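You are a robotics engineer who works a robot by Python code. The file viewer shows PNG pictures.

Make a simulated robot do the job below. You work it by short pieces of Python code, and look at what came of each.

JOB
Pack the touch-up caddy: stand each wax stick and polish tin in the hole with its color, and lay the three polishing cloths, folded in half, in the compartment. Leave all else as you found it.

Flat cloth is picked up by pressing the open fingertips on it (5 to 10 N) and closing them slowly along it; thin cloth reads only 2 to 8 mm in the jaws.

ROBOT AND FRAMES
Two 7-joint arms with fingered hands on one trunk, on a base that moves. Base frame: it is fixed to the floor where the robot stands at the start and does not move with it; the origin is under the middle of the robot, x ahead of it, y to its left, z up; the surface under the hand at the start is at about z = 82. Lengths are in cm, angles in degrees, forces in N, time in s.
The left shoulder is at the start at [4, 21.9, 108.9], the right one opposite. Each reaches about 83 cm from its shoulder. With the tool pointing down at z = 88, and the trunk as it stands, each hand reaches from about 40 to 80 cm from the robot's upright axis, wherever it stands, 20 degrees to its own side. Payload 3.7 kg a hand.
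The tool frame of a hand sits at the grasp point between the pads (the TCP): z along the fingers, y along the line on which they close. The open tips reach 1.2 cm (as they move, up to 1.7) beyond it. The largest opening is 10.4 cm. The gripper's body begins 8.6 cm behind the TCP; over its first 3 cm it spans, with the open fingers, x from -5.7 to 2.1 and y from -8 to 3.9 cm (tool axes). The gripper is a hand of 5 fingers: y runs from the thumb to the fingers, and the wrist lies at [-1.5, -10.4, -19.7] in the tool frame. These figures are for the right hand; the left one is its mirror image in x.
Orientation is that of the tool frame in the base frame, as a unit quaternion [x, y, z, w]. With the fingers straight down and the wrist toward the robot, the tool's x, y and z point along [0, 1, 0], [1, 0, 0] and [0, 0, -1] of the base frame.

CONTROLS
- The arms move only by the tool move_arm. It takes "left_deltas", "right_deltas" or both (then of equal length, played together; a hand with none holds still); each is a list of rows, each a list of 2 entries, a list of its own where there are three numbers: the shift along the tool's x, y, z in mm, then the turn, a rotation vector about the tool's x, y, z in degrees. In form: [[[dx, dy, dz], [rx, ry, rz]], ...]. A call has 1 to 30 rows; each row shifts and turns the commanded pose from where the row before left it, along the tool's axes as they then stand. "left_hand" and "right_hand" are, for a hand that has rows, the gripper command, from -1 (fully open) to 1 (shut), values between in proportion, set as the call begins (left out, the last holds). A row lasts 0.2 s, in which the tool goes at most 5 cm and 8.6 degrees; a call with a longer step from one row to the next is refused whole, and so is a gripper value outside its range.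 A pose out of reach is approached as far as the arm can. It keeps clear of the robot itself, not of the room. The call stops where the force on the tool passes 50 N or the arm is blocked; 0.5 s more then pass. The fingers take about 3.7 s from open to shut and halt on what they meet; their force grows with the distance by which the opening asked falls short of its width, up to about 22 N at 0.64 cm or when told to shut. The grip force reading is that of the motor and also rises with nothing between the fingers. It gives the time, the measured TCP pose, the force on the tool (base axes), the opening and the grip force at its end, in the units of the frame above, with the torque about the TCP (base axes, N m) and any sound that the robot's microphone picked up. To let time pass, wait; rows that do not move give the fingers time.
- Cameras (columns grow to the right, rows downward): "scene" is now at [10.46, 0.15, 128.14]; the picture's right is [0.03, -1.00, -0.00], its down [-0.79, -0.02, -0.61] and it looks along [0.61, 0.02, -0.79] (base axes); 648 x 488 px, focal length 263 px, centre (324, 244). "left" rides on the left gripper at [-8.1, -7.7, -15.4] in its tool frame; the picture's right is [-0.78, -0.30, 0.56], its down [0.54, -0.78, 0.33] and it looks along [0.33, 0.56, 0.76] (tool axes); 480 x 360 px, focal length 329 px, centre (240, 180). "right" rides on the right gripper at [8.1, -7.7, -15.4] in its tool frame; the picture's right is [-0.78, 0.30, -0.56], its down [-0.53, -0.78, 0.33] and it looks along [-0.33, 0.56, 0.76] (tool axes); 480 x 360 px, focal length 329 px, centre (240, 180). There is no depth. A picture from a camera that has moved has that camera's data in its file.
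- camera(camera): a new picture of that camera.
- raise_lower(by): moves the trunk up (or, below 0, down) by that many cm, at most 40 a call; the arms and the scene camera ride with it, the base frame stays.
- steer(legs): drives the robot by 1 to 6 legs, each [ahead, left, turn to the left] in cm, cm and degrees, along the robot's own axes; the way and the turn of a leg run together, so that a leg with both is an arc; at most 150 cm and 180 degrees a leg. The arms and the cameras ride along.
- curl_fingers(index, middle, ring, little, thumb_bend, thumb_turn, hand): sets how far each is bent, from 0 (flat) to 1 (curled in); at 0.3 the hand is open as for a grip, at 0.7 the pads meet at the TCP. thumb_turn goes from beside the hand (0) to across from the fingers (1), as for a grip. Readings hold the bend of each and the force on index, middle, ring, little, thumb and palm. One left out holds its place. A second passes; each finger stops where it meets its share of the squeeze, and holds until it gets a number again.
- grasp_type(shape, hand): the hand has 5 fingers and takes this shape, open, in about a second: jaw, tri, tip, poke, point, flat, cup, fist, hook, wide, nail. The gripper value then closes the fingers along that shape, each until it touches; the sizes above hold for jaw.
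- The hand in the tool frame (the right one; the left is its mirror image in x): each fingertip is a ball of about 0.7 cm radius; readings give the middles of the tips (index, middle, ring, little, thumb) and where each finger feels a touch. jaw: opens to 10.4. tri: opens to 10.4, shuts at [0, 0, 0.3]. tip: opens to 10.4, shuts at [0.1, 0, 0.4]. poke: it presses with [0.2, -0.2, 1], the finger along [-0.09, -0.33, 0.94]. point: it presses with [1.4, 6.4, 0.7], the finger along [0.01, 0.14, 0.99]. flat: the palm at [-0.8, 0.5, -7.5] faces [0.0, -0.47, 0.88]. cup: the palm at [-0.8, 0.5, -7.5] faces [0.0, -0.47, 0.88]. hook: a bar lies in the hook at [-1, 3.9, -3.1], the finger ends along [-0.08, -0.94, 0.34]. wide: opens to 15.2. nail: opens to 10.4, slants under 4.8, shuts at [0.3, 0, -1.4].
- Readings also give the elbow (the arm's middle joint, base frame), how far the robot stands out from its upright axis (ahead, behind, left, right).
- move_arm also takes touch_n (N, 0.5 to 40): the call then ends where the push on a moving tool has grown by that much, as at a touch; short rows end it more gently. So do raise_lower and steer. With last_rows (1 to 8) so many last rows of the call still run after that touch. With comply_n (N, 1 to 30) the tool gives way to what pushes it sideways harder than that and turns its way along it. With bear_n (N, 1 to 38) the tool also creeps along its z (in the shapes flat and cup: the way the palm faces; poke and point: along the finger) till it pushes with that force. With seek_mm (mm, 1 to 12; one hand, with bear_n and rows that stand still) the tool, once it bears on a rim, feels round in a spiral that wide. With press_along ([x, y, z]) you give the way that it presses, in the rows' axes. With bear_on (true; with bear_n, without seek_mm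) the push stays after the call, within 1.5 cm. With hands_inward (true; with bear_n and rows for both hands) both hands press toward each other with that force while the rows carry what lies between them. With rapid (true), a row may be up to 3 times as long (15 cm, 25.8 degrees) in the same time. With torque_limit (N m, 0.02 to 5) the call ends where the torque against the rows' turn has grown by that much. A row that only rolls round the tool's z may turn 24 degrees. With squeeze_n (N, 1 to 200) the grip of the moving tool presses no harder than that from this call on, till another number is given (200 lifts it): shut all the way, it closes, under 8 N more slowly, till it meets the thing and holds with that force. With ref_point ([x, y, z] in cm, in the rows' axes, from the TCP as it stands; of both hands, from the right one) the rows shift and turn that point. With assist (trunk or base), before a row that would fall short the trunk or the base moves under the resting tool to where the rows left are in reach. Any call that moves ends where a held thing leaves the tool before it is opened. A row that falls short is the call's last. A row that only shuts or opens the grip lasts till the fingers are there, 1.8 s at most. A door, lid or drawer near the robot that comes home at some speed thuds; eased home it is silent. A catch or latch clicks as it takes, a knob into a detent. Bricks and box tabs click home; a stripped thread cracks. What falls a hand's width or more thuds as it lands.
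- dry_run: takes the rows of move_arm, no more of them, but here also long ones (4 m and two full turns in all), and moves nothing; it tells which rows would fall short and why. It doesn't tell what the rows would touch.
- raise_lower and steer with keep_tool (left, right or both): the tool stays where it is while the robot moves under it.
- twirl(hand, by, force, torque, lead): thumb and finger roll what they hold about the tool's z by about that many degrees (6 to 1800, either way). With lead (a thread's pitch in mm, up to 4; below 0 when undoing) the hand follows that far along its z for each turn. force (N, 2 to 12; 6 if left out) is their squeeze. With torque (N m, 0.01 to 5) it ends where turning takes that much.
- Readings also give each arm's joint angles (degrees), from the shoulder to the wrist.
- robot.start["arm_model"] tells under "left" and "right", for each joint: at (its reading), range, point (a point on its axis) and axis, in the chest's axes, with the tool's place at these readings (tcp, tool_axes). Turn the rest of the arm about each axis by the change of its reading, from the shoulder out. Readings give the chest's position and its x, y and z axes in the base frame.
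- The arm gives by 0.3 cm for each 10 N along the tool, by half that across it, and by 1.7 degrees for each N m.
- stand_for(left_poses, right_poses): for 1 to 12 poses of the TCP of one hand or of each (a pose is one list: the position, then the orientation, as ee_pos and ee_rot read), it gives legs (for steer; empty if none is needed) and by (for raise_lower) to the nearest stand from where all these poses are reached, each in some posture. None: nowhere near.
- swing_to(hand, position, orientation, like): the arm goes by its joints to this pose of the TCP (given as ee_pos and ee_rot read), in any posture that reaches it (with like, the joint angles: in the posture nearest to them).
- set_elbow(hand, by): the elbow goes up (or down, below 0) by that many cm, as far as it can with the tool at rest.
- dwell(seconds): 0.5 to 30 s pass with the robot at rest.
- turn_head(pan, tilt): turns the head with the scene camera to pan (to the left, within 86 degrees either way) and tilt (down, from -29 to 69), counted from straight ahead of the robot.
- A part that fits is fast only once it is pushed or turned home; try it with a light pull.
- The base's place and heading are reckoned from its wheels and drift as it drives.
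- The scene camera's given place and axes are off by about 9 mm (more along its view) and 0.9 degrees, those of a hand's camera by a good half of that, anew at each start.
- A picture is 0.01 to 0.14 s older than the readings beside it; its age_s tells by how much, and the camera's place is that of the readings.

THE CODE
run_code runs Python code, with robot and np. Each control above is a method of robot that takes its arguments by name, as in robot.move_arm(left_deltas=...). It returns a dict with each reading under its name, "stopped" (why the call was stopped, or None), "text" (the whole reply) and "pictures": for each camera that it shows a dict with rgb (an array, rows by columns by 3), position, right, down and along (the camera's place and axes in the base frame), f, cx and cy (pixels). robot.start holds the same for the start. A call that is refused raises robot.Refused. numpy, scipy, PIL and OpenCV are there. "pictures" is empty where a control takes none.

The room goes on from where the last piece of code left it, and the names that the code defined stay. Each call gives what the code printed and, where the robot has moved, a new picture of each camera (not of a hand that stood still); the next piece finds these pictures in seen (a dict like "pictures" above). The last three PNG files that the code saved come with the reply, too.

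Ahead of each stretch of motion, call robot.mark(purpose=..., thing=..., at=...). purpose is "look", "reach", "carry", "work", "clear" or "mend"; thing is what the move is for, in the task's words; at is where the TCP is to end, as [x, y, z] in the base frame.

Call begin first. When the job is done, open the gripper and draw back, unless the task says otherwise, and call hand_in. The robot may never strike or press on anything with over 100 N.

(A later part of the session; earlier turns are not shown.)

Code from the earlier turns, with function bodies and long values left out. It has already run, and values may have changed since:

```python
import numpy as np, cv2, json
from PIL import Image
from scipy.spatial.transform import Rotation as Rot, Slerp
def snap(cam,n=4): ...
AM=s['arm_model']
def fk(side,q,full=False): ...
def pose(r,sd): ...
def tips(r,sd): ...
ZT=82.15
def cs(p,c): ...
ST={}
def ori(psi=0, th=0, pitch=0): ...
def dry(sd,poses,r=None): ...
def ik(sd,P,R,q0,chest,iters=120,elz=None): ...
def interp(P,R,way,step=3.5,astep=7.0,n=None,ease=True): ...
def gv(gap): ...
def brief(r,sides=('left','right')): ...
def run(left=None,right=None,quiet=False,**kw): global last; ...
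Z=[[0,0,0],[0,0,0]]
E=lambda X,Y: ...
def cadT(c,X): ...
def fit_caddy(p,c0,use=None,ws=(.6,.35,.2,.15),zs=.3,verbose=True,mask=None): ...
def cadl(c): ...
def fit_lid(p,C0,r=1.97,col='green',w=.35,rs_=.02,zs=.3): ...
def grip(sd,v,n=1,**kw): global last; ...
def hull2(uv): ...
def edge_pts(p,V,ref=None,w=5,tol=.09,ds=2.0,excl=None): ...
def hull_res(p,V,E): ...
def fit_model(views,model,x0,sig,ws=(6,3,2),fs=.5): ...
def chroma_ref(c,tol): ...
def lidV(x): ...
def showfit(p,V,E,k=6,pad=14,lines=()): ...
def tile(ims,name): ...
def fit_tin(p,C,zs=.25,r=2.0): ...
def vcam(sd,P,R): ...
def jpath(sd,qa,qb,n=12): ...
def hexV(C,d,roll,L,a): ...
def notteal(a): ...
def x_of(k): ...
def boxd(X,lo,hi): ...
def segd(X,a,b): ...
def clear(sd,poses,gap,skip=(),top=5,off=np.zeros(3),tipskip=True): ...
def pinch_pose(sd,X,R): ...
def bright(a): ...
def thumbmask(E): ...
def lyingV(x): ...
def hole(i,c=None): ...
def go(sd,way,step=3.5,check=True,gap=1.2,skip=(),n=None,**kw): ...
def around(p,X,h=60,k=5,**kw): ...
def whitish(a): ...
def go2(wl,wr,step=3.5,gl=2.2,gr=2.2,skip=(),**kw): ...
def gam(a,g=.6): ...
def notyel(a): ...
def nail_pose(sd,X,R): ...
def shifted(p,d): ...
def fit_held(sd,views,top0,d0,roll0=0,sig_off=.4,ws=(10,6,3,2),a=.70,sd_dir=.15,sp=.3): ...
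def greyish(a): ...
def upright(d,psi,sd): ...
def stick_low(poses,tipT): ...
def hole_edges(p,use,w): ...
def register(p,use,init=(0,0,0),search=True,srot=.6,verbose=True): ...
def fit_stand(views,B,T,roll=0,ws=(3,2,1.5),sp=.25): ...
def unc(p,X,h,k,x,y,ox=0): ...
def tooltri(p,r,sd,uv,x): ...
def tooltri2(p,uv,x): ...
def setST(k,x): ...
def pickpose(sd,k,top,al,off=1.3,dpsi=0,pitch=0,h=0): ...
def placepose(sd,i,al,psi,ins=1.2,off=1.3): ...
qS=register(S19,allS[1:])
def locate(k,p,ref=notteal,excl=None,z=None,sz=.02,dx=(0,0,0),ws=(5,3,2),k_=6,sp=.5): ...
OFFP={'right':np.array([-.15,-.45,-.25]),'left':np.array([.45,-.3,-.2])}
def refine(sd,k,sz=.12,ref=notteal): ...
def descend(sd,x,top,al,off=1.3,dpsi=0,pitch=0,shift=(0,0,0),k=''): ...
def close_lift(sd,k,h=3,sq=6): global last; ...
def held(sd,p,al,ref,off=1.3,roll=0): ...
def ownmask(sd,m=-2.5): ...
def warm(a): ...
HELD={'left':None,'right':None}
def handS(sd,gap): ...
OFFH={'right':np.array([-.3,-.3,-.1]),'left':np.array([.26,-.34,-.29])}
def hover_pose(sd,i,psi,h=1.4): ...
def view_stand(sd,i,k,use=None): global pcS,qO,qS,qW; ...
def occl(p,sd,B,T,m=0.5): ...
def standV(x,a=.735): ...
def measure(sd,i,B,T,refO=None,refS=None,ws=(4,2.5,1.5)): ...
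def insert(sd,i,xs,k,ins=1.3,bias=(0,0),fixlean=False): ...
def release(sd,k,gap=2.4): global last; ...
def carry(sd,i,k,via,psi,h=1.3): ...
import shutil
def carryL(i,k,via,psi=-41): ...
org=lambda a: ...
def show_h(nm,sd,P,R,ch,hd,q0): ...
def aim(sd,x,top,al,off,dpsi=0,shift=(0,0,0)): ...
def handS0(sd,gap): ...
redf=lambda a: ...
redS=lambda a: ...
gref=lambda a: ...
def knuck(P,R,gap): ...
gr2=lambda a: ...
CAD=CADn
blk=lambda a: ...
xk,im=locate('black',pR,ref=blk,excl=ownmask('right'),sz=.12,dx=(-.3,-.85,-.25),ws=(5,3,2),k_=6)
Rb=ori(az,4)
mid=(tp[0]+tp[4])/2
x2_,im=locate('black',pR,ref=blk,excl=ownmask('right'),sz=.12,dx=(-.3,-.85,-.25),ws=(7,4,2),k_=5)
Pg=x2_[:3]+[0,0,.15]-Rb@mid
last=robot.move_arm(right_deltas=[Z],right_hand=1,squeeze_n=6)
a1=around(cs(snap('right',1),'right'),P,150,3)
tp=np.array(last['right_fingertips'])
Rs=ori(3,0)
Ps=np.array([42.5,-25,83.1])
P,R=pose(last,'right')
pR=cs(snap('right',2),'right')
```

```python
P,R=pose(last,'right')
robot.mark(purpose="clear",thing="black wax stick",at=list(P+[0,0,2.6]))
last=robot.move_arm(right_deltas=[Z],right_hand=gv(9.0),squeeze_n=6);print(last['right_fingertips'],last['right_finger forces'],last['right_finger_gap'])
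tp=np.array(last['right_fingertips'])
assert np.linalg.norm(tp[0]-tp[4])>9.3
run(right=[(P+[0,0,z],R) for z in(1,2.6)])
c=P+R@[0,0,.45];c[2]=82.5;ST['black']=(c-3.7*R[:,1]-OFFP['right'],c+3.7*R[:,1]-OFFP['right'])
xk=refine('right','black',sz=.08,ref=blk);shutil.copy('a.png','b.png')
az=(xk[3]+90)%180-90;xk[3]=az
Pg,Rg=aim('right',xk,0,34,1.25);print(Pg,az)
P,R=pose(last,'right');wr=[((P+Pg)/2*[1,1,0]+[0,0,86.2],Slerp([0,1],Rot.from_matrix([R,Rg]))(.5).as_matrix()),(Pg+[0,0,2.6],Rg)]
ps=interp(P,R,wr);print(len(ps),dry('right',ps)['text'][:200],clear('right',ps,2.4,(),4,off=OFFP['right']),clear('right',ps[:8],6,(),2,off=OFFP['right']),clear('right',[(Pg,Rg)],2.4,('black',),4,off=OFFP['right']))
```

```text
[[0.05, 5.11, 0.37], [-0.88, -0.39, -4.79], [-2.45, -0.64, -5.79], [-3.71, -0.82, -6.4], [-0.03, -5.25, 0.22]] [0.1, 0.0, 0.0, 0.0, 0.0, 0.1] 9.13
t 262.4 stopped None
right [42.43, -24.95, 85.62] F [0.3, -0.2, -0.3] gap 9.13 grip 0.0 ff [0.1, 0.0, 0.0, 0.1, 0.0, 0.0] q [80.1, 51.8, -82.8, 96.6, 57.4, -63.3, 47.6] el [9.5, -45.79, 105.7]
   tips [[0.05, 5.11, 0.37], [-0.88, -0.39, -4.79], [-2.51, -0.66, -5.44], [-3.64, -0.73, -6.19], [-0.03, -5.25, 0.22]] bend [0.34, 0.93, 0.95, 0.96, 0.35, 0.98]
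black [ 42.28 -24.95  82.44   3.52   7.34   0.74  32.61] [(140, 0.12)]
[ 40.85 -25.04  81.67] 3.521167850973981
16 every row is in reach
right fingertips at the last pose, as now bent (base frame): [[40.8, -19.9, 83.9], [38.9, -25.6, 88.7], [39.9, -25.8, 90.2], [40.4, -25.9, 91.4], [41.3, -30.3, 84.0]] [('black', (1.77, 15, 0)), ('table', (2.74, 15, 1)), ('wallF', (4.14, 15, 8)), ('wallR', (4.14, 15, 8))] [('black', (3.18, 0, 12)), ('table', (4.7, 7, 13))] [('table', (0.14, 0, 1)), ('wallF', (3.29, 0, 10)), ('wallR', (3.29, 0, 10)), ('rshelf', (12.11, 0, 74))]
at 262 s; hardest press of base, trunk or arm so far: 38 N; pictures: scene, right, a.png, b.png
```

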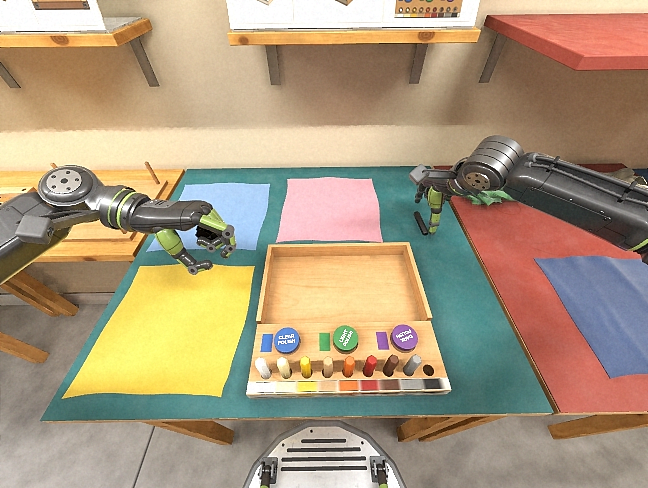

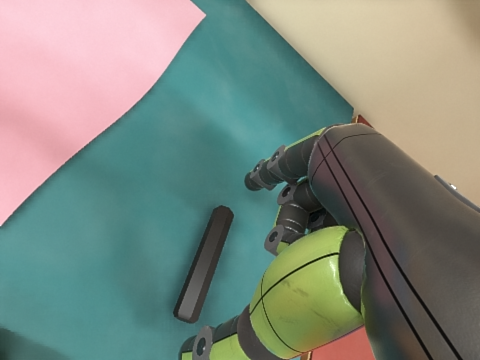

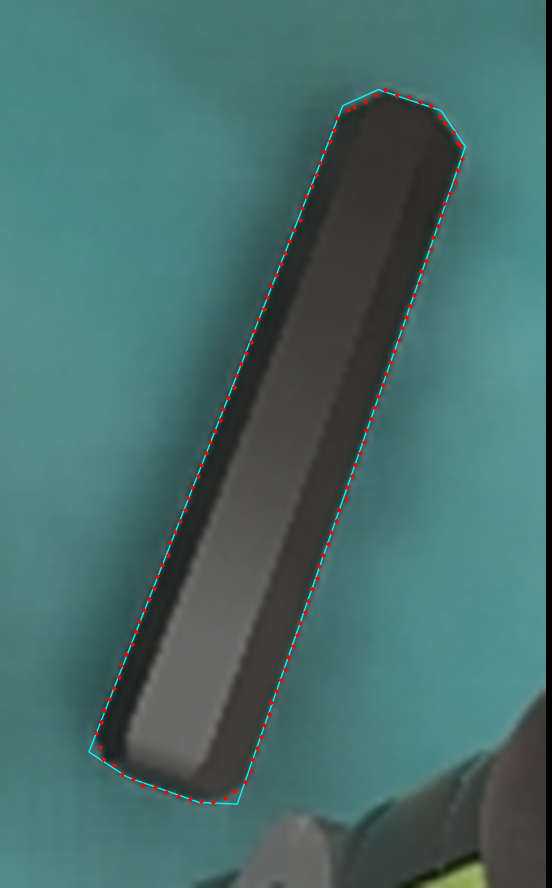

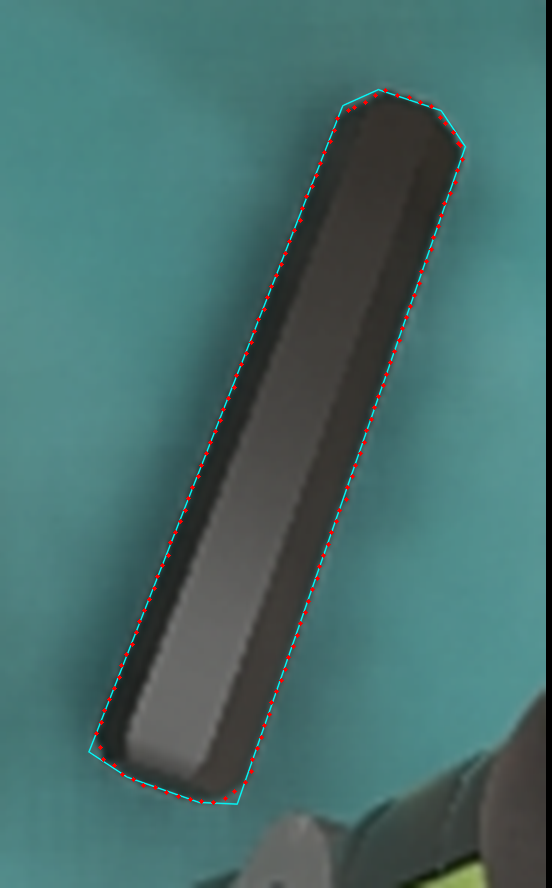

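```python
robot.mark(purpose="reach",thing="black wax stick",at=list(Pg))
run(right=ps,right_hand=gv(2.4))
xk=refine('right','black',sz=.08,ref=blk);xk[3]=(xk[3]+90)%180-90;print(aim('right',xk,0,34,1.25)[0])
```

```text
t 265.9 stopped None
right [40.83, -24.97, 84.28] F [0.2, 0.2, -0.4] gap 2.44 grip 0.0 ff [0.0, 0.0, 0.0, 0.1, 0.0, 0.1] q [73.0, 60.8, -80.3, 91.6, 110.8, -43.1, -88.9] el [5.11, -48.8, 104.28]
   tips [[0.24, 2.03, -1.34], [-0.88, -0.39, -4.79], [-2.53, -0.66, -5.61], [-3.71, -0.79, -6.17], [0.34, -2.01, -1.46]] bend [0.71, 0.93, 0.95, 0.96, 0.5, 1.0]
black [ 42.44 -25.16  82.55   3.07   7.41   0.74  32.03] [(55, 0.12)]
[ 41.   -25.23  81.79]
at 266 s; hardest press of base, trunk or arm so far: 38 N; pictures: scene, right, a.png
```

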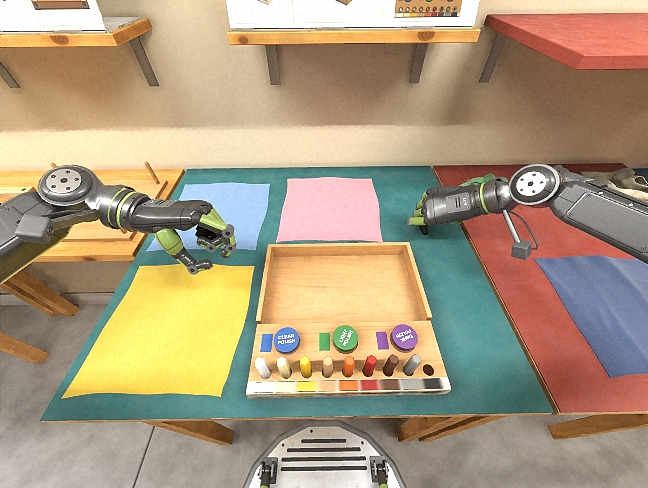

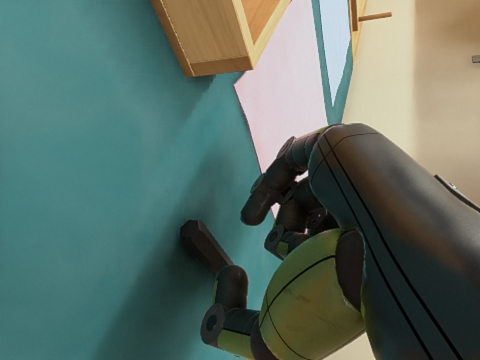

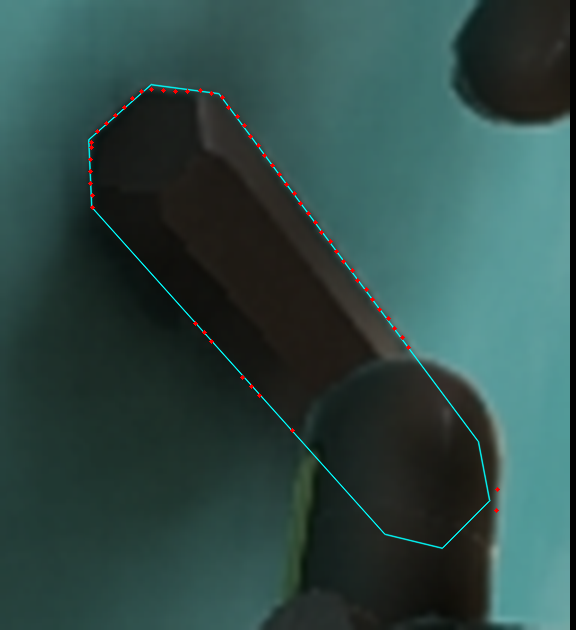

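```python
descend('right',xk,0,34,1.25,k='black');print(last.get('right_touch'))
pH=close_lift('right','black');shutil.copy('a.png','b.png')
t,d,ro,ims=held('right',pH,34,blk,1.25);tile(ims,'a.png')
```

```text
aim [ 41.   -25.23  81.79]
t 268.4 stopped stopped in row 9 (right hand): the force on the tool changed by as much as was asked; the commanded pose now lies on the row's line, as far along as the tool got
right [41.1, -25.3, 81.66] F [0.4, -0.3, 0.7] gap 2.44 grip 0.0 ff [1.2, 0.0, 0.0, 0.0, 0.0, 0.0] q [69.6, 59.5, -79.7, 88.8, 111.7, -42.0, -92.3] el [5.42, -48.39, 103.2]
   tips [[0.22, 1.93, -1.39], [-0.88, -0.39, -4.79], [-2.53, -0.66, -5.61], [-3.71, -0.79, -6.17], [0.34, -2.01, -1.46]] bend [0.71, 0.93, 0.95, 0.96, 0.5, 1.0]
[[0.67, 1.55, -0.71], None, None, None, None]
shut 1.04 [3.6, 0.1, 0.0, 0.0, 2.8, 0.1] [-0.4, -0.5, 0.5] [[0.32, 0.65, -1.12], None, None, None, [0.36, -0.81, -1.3]]
t 271.1 stopped None
right [41.03, -25.33, 84.69] F [0.1, -0.1, -0.6] gap 1.01 grip 2.7 ff [2.5, 0.0, 0.0, 0.0, 2.3, 0.1] q [72.6, 60.5, -78.6, 90.6, 110.7, -45.0, -88.9] el [5.21, -48.8, 104.18]
   tips [[0.3, 1.18, -1.26], [-0.82, -0.38, -5.42], [-2.49, -0.55, -6.06], [-3.53, -0.7, -6.76], [0.19, -1.39, -1.54]] bend [0.74, 0.97, 0.99, 1.0, 0.5, 1.0]
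[[0.3, 0.67, -1.08], None, None, None, [0.43, -0.76, -1.17]]
top [ 1.36 -0.32 -1.77] dir [-0.83  0.03  0.55] alpha 33.5 side 1.9 roll 0 offs [] [(55, 0.08)]
at 271 s; hardest press of base, trunk or arm so far: 38 N; pictures: scene, right, b.png, a.png
```

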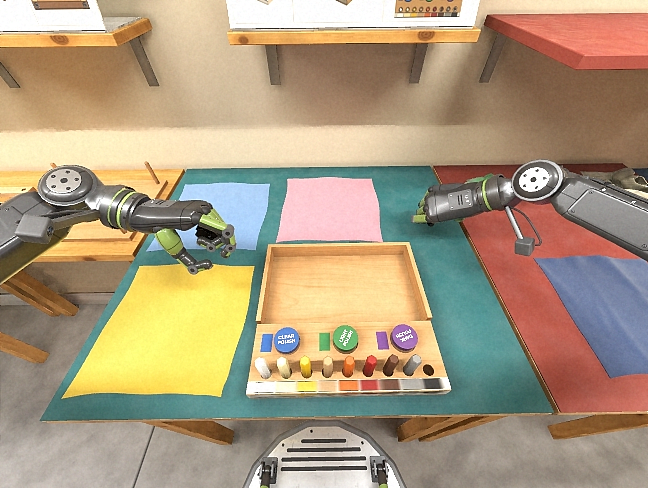

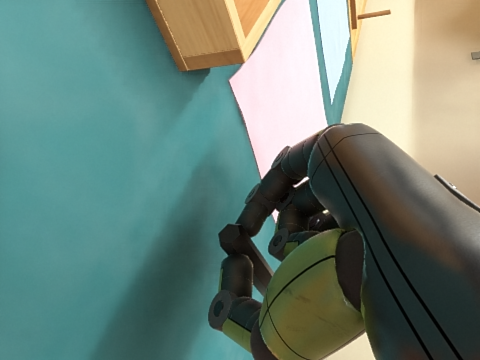

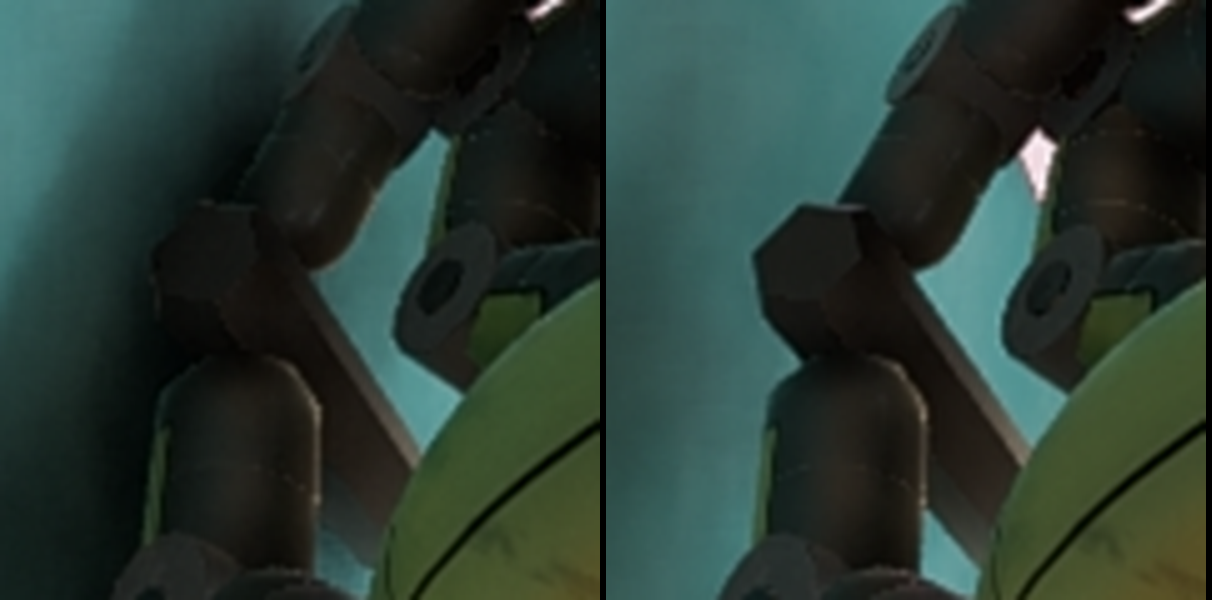

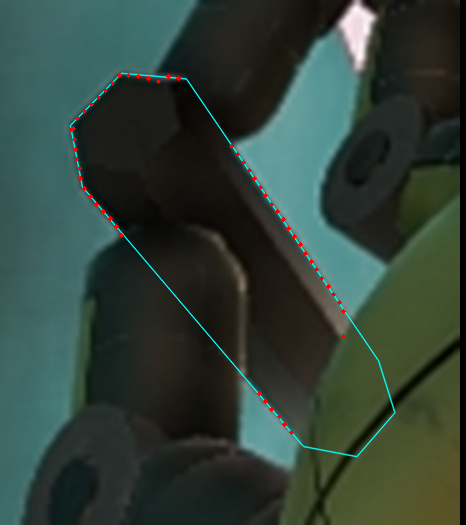

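```python
HELD['right']=(t,d)
print(AM['left'].keys(),AM['left']['range'],AM['right']['range'])
```

```text
dict_keys(['at', 'range', 'point', 'axis', 'slides', 'tcp', 'tool_axes']) [[-66.0, 170.0], [-23.0, 147.0], [-147.0, 147.0], [2.0, 144.0], [-164.0, 164.0], [-115.0, 115.0], [-172.0, 172.0]] [[-66.0, 170.0], [-23.0, 147.0], [-147.0, 147.0], [2.0, 144.0], [-164.0, 164.0], [-115.0, 115.0], [-172.0, 172.0]]
at 271 s; hardest press of base, trunk or arm so far: 38 N; pictures: none, as the robot has not moved
```

```python
def track(sd,q,poses,chest,W=None,k=0,qr=None):
    q=np.array(q,float);out=[];rg=np.array(AM[sd]['range']);W=np.ones(7) if W is None else np.array(W,float)
    for P,R in poses:
        for it in range(6):
            p,M,pt,ax=fk(sd,q,True);e=np.r_[(np.array(P)-chest-p)/30,Rot.from_matrix(R@M.T).as_rotvec()];J=np.vstack([np.cross(ax,p-pt).T/30,ax.T])
            Ji=W[:,None]*J.T@np.linalg.inv(J*W@J.T+1e-6*np.eye(6));dq=np.degrees(Ji@e)
            if k and it<2: dq+=(np.eye(7)-Ji@J)@(qr-q)*k/2
            q=np.clip(q+dq,rg[:,0],rg[:,1])
        out.append((q.copy(),fk(sd,q,True)[2]+chest))
    return out
ch=np.array([-14.9,-.2,109.08])
cases=[('left',[80.4,22.6,-71.5,97.6,47.5,-86.6,36.2],[48.3,21.0,-59.7,126.3,65.1,-57.3,62.2],12),('left',[73.2,28.3,-84.6,126.4,65.0,-34.0,77.5],[60.8,28.2,-83.6,130.6,49.7,-35.0,86.1],4),
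('right',[57.3,66.9,-56.5,89,148.3,-85.9,-63],[82.1,14.5,-77.1,69.9,104.8,-70.1,-38.7],13),('right',[56.8,62.3,-56.0,95.9,144.4,-77.2,-57.2],[46.6,81.5,-66.3,138.7,129.7,-34.7,3.0],10),
('left',[53.1,34.7,-46.3,95.2,124.2,-76.7,-40.3],[82.6,13.2,-79.3,76.6,39.6,-77.7,17.3],15),('left',[59.1,28.6,-86.2,128.7,47.3,-32.2,84.9],[55.2,63.3,-53.6,103.6,142.7,-68.6,-50.6],13),('right',[80.1,51.8,-82.8,96.6,57.4,-63.3,47.6],[73.0,60.8,-80.3,91.6,110.8,-43.1,-88.9],16)]
for sd,qa,qb,n in cases:
    Pa,Ra=fk(sd,qa);Pb,Rb_=fk(sd,qb);ps=interp(Pa+ch,Ra,[(Pb+ch,Rb_)],n=n*2)
    print(sd,'true',(fk(sd,qb,True)[2][3]+ch).round(1),'model',track(sd,qa,ps,ch)[-1][1][3].round(1))
P,R=pose(last,'right');Pp,Rp=hover_pose('right',8,41,1.3);sl=Slerp([0,1],Rot.from_matrix([R,Rp]))
via=[(np.array([37,-25,90.]),sl(.17).as_matrix()),(np.array([22,-23.5,94.5]),sl(.55).as_matrix())]
way=via+[(Pp+[1.5,-3,2],upright(HELD['right'][1],45,'right')@Rot.from_euler('y',-8,degrees=True).as_matrix()),(Pp,Rp)]
ps=interp(P,R,way);print(len(ps),dry('right',ps[:30])['text'][:30],clear('right',ps,1.0,(),4,off=OFFH['right']))
print([o[1][3].round().tolist() for o in track('right',last['right_joint angles'],ps,ch)[::3]])
```

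```text
left true [12.2 31.5 89.8] model [11.6 30.8 88.8]
left true [14.3 35.  95.3] model [14.3 35.  95.4]
right true [ 19.9 -28.1 105.4] model [ 19.9 -28.1 105.4]
right true [ -5.8 -53.2 105.3] model [ -5.7 -53.2 105.6]
left true [ 20.   27.1 105.5] model [ 20.   27.1 105.4]
left true [  2.5  49.4 101.2] model [  2.6  50.  104.1]
right true [  5.5 -48.8 104.5] model [  5.5 -48.8 104.5]
17 every row is in reach
right fi [('block', (1.22, 16, 86)), ('up_gray', (1.6, 16, 83)), ('tinpurple', (2.83, 16, 86)), ('table', (4.07, 16, 86))]
[[5.0, -49.0, 105.0], [4.0, -50.0, 107.0], [1.0, -52.0, 108.0], [-5.0, -53.0, 109.0], [-10.0, -54.0, 109.0], [-11.0, -54.0, 109.0]]
at 271 s; hardest press of base, trunk or arm so far: 38 N; pictures: scene
```

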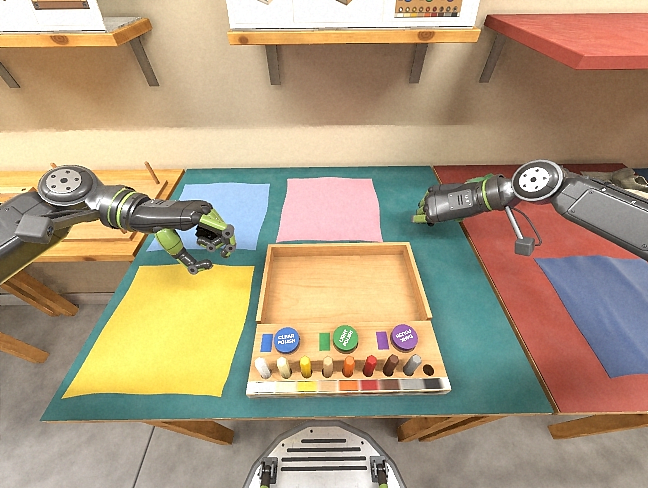

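```python
carry('right',8,'black',via,41)
def view1(sd,i):
    global qO,qS,qW,pcS
    ot='left' if sd=='right' else 'right';t,d=HELD[sd];P,R=pose(last,sd);B=P+R@(t+7.4*d)-OFFH[sd];T=P+R@t-OFFH[sd]
    qO=cs(snap(ot,3),ot);qS=cs(snap('scene',4),'scene');qW=cs(snap(sd,1),sd);pcS=(B+T)/2-[0,0,1];ln=[[B,T]]
    tile([around(qW,P+R@t,60,3),around(qO,pcS,50,7,lines=ln+cadl(CAD)),around(qS,pcS,32,12,lines=ln+cadl(CAD))],'a.png');print(B,T,hole(i));return B,T
B,T=view1('right',8)
```

```text
17 rows; every row is in reach [('block', (0.87, 16, 86)), ('up_gray', (1.93, 16, 0)), ('tinpurple', (3.42, 16, 86))]
t 275.2 stopped None
right [7.66, -16.04, 91.11] F [0.5, 0.5, -1.0] gap 1.06 grip 3.3 ff [2.3, 0.0, 0.1, 0.1, 2.1, 0.1] q [68.7, 92.0, -87.9, 134.4, 141.7, -44.6, -12.2] el [-10.59, -53.79, 108.8]
   tips [[0.32, 1.11, -1.46], [-0.82, -0.38, -5.42], [-2.49, -0.55, -6.06], [-3.53, -0.7, -6.76], [0.41, -1.39, -1.51]] bend [0.74, 0.97, 0.99, 1.0, 0.5, 1.0]
[  8.37 -16.27  86.18] [  8.37 -16.25  93.58] [  8.41 -16.27  84.94]
at 275 s; hardest press of base, trunk or arm so far: 38 N; pictures: scene, right, a.png
```

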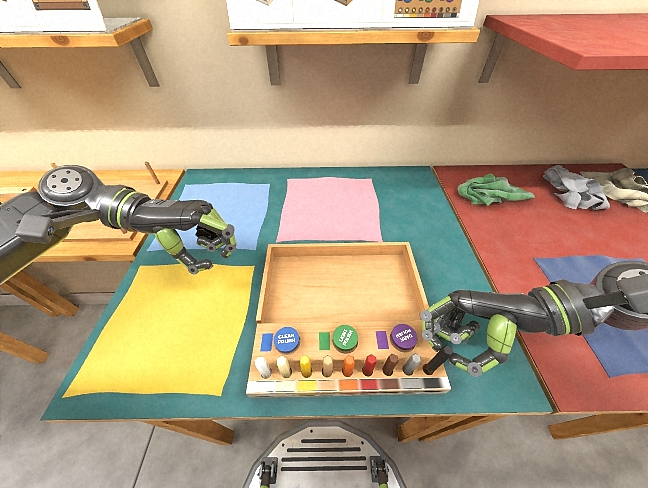

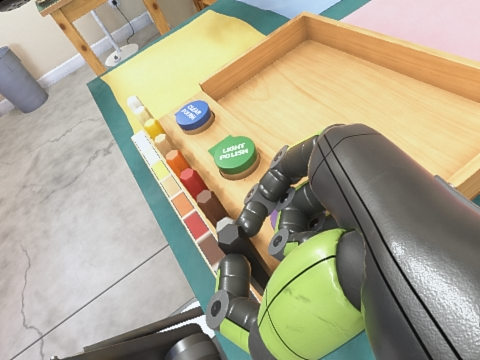

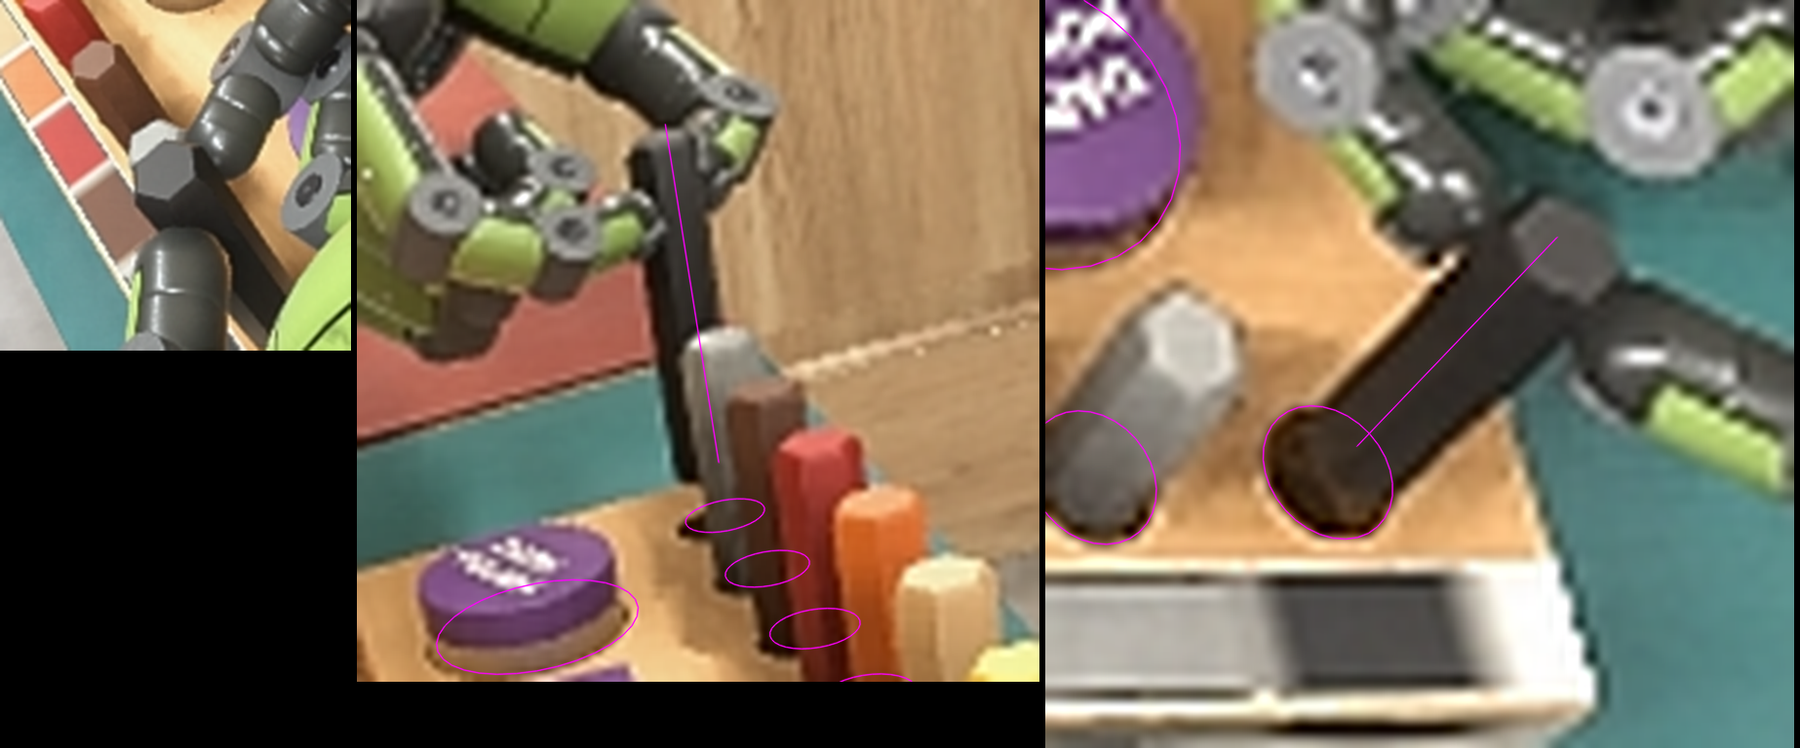

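```python
pS2=cs(snap('scene',8),'scene');q2=dict(pS2);q2['rgb']=(np.clip(pS2['rgb']/90.,0,1)**.8*255).astype(np.uint8)
ims=[]
for xs_ in([8.37,-16.27,86.17,-.015,-.012,0],):
    ims.append(showfit(q2,standV(np.array(xs_)),np.zeros((0,2)),k=16,lines=cadl(CAD)))
ims.append(around(q2,pcS,24,16));tile(ims,'a.png')
```

```text
at 275 s; hardest press of base, trunk or arm so far: 38 N; pictures: a.png
```

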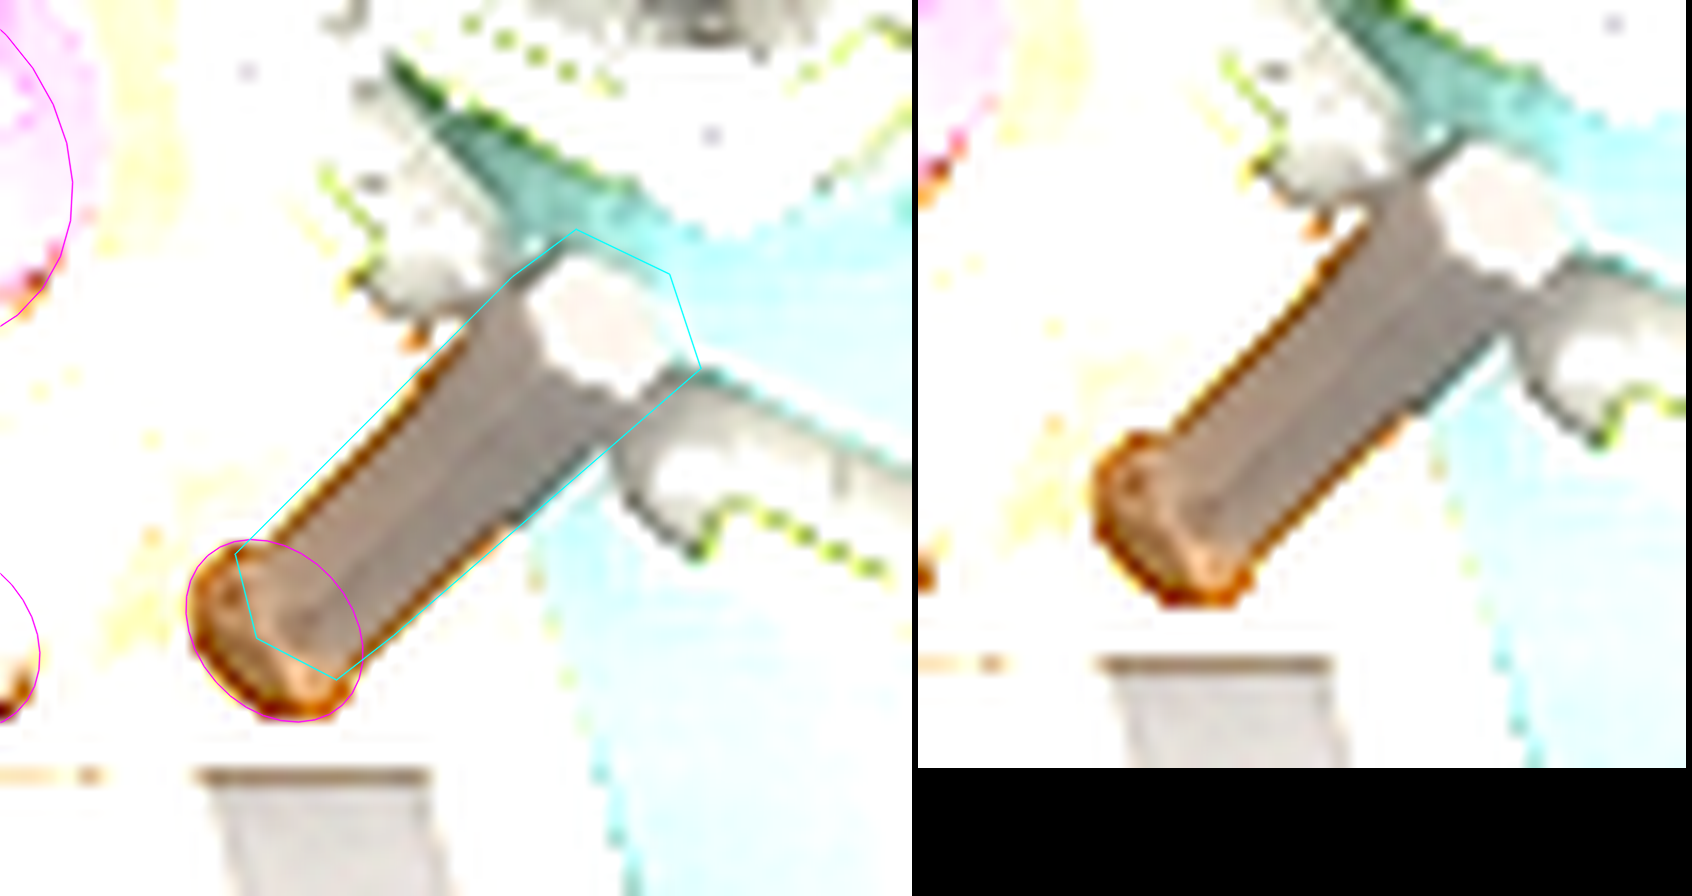

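```python
insert('right',8,np.array([8.38,-16.30,86.17,0,0,0]),'black',ins=1.4)
```

```text
[('up_gray', (1.04, 9, 0)), ('block', (2.16, 9, 48)), ('wallR', (2.29, 9, 48)), ('tinpurple', (2.59, 9, 37))]
t 277.6 stopped None
right [7.82, -15.99, 88.41] F [0.4, 0.5, -0.9] gap 0.98 grip 3.4 ff [2.2, 0.0, 0.1, 0.0, 1.9, 0.0] q [65.5, 90.0, -90.4, 132.3, 141.3, -42.0, -17.0] el [-9.58, -53.69, 108.2]
   tips [[0.25, 1.04, -1.26], [-0.82, -0.38, -5.42], [-2.49, -0.55, -6.06], [-3.53, -0.7, -6.76], [0.29, -1.39, -1.43]] bend [0.74, 0.97, 0.99, 1.0, 0.5, 1.0]
went down 2.7 of 2.63
at 278 s; hardest press of base, trunk or arm so far: 38 N; pictures: scene, right, a.png
```

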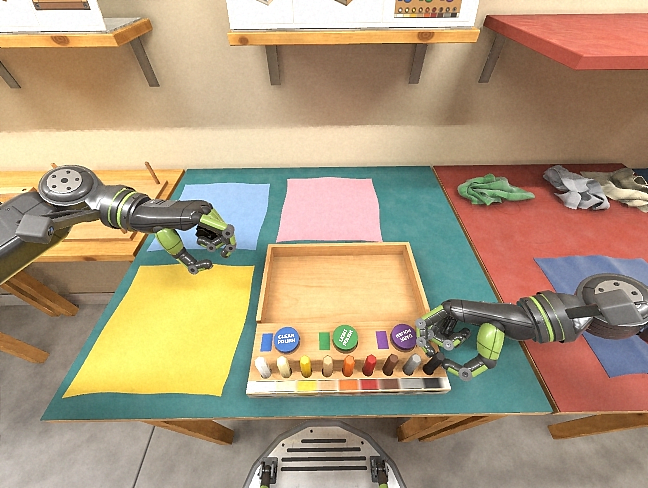

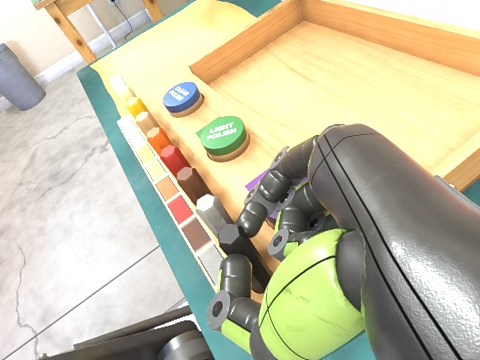

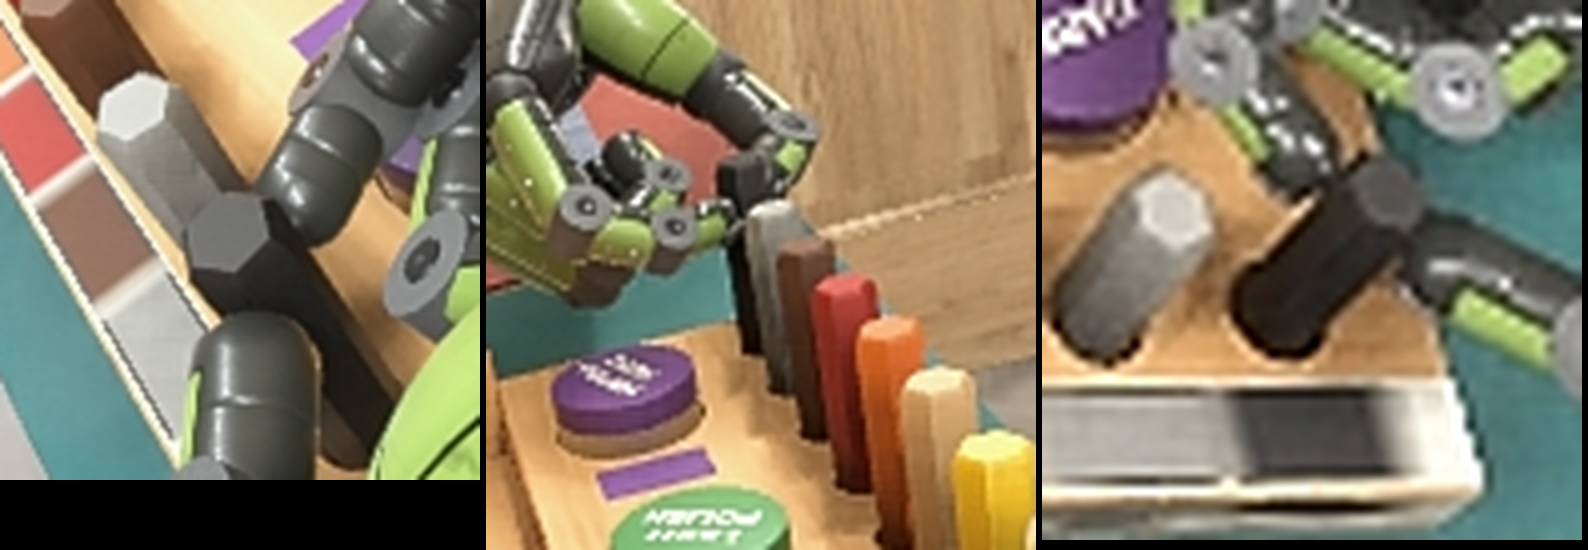

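```python
release('right','black',gap=2.3)
pS=cs(snap('scene',6),'scene')
def topview(p,x0,x1,y0,y1,z,k=12):
    xs_=np.arange(x1,x0,-1/k);ys_=np.arange(y1,y0,-1/k);Y,X=np.meshgrid(ys_,xs_);D=np.stack([X,Y,np.full_like(X,z)],-1)-p['position']
    w=D@p['along'];u=p['cx']+p['f']*(D@p['right'])/w;v=p['cy']+p['f']*(D@p['down'])/w
    return cv2.remap(p['rgb'],u.astype(np.float32),v.astype(np.float32),cv2.INTER_CUBIC)
def gridv(im,x0,x1,y0,y1,k,st=5):
    im=im.copy()
    for x in range(int(np.ceil(x0/st))*st,int(x1)+1,st): r_=int((x1-x)*k);cv2.line(im,(0,r_),(12,r_),(255,0,0),1);cv2.putText(im,str(x),(14,r_+4),0,.4,(255,0,0),1)
    for y in range(int(np.ceil(y0/st))*st,int(y1)+1,st): c_=int((y1-y)*k);cv2.line(im,(c_,0),(c_,12),(255,0,0),1);cv2.putText(im,str(y),(c_-8,24),0,.4,(255,0,0),1)
    return im
Image.fromarray(gridv(topview(pS,0,70,-36,44,ZT+.1,14),0,70,-36,44,14)).save('a.png')
```

```text
open 2.35 [0.0, 0.0, 0.1, 0.1, 0.0, 0.0]
at 279 s; hardest press of base, trunk or arm so far: 38 N; pictures: scene, right, a.png
```

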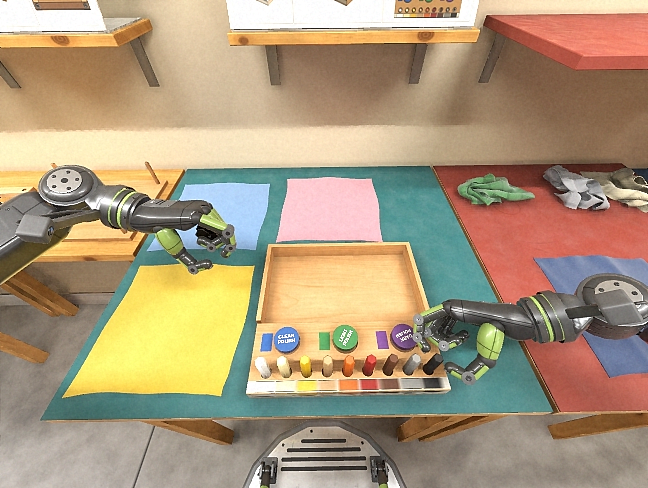

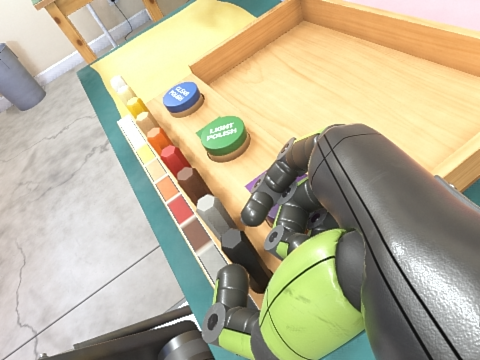

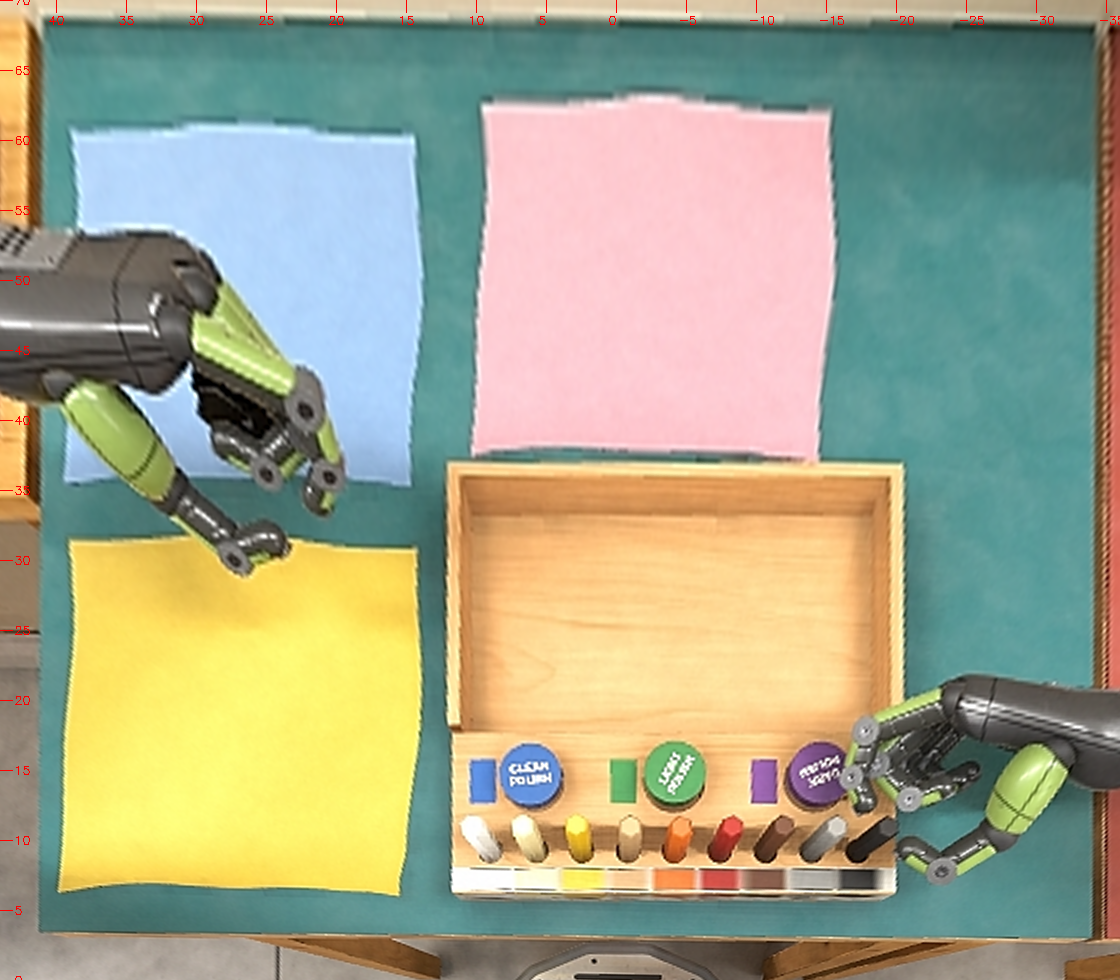

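```python
qR0=[65,47,-67,97,47,-70,49];qL0=[65,47,-67,97,47,-70,49]
for bx in(-15,-8):
  for cz in(109,117,123):
    c_=np.array([bx,-.2,cz]);print('--- base',bx,'chest',cz)
    for nm,x,yr,z,pt in(('pink',50.3,-13.2,83.3,0),('blue',48.3,16,83.3,0),('yellow',18.8,16.2,83.3,0),('yel up',22,16.2,98,0),('lay far',30.5,-14.3,87,-30),('hang',19,-14.3,95,0)):
        if bx==-8 and nm not in('pink','blue','lay far','hang'):continue
        o=[]
        for sd,y,th in(('right',yr,12),('left',yr+20.6,-12)):
            q,e,ea,p_=ik(sd,np.array([x,y,z]),ori(0,th,pt),qR0,c_,elz=cz-6);o.append(f"{e:.1f}/{ea:.0f} {np.round(q).astype(int)} el{np.round(p_[3]).astype(int)}")
        print(f'{nm:8s}',' | '.join(o))
```

```text
--- base -15 chest 109
pink     0.0/0 [ 76  31 -80  72  59 -55  51] el[ 16 -36 103] | 0.0/0 [ 77  23 -81  70  56 -57  56] el[ 18  33 103]
blue     0.0/0 [ 79 -16 -80  36  48 -59  63] el[ 18 -11 104] | 0.0/0 [ 71  52 -69  65  81 -51  14] el[  9  46 103]
yellow   0.0/0 [ 80  -7 -96 109  41 -95 119] el[ 20 -16 104] | 0.0/0 [ 103  108 -116  131   70  -45   32] el[-19  52 106]
yel up   0.0/0 [  86   -8  -72  104   50 -108  102] el[ 20 -16 108] | 0.0/0 [ 120   99 -100  125   90  -71   32] el[-14  53 107]
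lay far  0.0/0 [ 77  43 -73 100  81 -87  62] el[ 13 -42 104] | 0.0/0 [ 79  32 -75  97  79 -88  70] el[ 16  37 104]
hang     2.5/5 [ 73  57 -57 144  64 -95  87] el[  7 -48 105] | 0.1/0 [  82   37  -68  144   60 -103  101] el[ 15  39 106]
--- base -15 chest 117
pink     0.0/0 [ 76  28 -95  66  60 -41  57] el[ 17 -35 110] | 0.0/0 [ 77  21 -96  64  58 -43  63] el[ 18  31 110]
blue     0.0/0 [ 73 -22 -91  22  54 -46  62] el[ 16  -8 109] | 0.0/0 [ 71  50 -86  59  92 -36   9] el[ 10  45 110]
yellow   0.0/0 [  77   -8 -109  104   35  -86  126] el[ 19 -16 109] | 0.0/0 [  74   99 -109  125   48  -25   52] el[-14  53 117]
yel up   0.0/0 [  82   -5  -84  106   45 -100  108] el[ 20 -17 113] | 0.0/0 [ 111  103 -109  127   80  -57   32] el[-16  53 115]
lay far  0.0/0 [ 75  44 -85  98  78 -74  61] el[ 12 -42 111] | 0.0/0 [ 77  32 -88  95  76 -74  70] el[ 16  37 111]
hang     3.6/6 [ 68  61 -76 144  44 -83  91] el[  5 -49 111] | 0.6/1 [ 78  40 -87 144  42 -93 105] el[ 14  41 112]
--- base -15 chest 123
pink     0.0/0 [  75   24 -106   58   63  -31   60] el[ 18 -33 115] | 0.0/0 [  75   17 -107   56   60  -33   66] el[ 19  29 115]
blue     10.5/7 [ 66 -23 -93   2  59 -35  52] el[ 15  -8 112] | 0.0/0 [ 69  45 -95  50 105 -28   0] el[ 11  43 114]
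yellow   0.0/0 [  74  -10 -117   97   31  -79  130] el[ 18 -15 113] | 0.0/0 [ 30  91 -77 117  18 -17  81] el[-10  54 122]
yel up   0.0/0 [ 80  -5 -94 105  41 -93 113] el[ 20 -18 118] | 0.0/0 [ 100  101 -111  126   72  -44   35] el[-15  53 122]
lay far  0.0/0 [ 75  42 -95  94  77 -63  61] el[ 13 -42 116] | 0.0/0 [ 77  30 -98  91  75 -64  70] el[ 16  36 116]
hang     1.4/2 [ 67  61 -92 144  28 -75  96] el[  5 -49 116] | 0.0/0 [  76   40 -101  142   29  -86  110] el[ 13  41 116]
--- base -8 chest 109
pink     0.0/0 [ 75  40 -81  94  53 -60  64] el[ 21 -41 103] | 0.0/0 [ 77  32 -83  92  50 -63  70] el[ 23  37 103]
blue     0.0/0 [ 78  -6 -86  65  44 -69  82] el[ 27 -17 103] | 0.0/0 [ 63  65 -65  86  76 -51  24] el[ 10  50 103]
lay far  0.0/0 [ 75  50 -73 117  81 -88  72] el[ 17 -45 104] | 0.0/0 [ 78  37 -77 114  79 -88  82] el[ 22  39 104]
hang     9.6/19 [ 73  62 -52 144  72 -98  97] el[ 12 -49 106] | 5.6/12 [  87   32  -70  144   68 -110  119] el[ 24  37 108]
--- base -8 chest 117
pink     0.0/0 [ 75  38 -96  88  47 -47  72] el[ 21 -40 110] | 0.0/0 [ 77  30 -98  86  45 -50  79] el[ 23  36 110]
blue     0.0/0 [  77   -9 -100   59   46  -57   89] el[ 26 -15 110] | 0.0/0 [ 65  63 -82  81  78 -36  24] el[ 11  49 111]
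lay far  0.0/0 [ 73  51 -86 115  74 -74  71] el[ 17 -45 111] | 0.0/0 [ 77  38 -90 112  72 -75  82] el[ 21  40 111]
hang     14.3/22 [ 61  70 -74 144  38 -88  97] el[  7 -51 111] | 7.9/14 [  81   35  -94  144   41 -103  121] el[ 22  39 113]
--- base -8 chest 123
pink     0.0/0 [  75   34 -106   82   43  -38   80] el[ 22 -38 115] | 0.0/0 [  76   26 -108   79   41  -41   87] el[ 24  34 115]
blue     0.0/0 [  73  -12 -109   50   47  -48   92] el[ 25 -13 113] | 0.0/0 [ 67  59 -95  74  82 -24  23] el[ 12  48 116]
lay far  0.0/0 [ 73  49 -97 111  69 -64  72] el[ 17 -45 116] | 0.0/0 [  76   36 -101  108   68  -65   84] el[ 22  39 116]
hang     11.4/16 [ 60  67 -96 144  17 -83 101] el[  8 -50 116] | 5.9/9 [  77   35 -110  144   23  -98  123] el[ 22  38 116]
at 279 s; hardest press of base, trunk or arm so far: 38 N; pictures: none, as the robot has not moved
```

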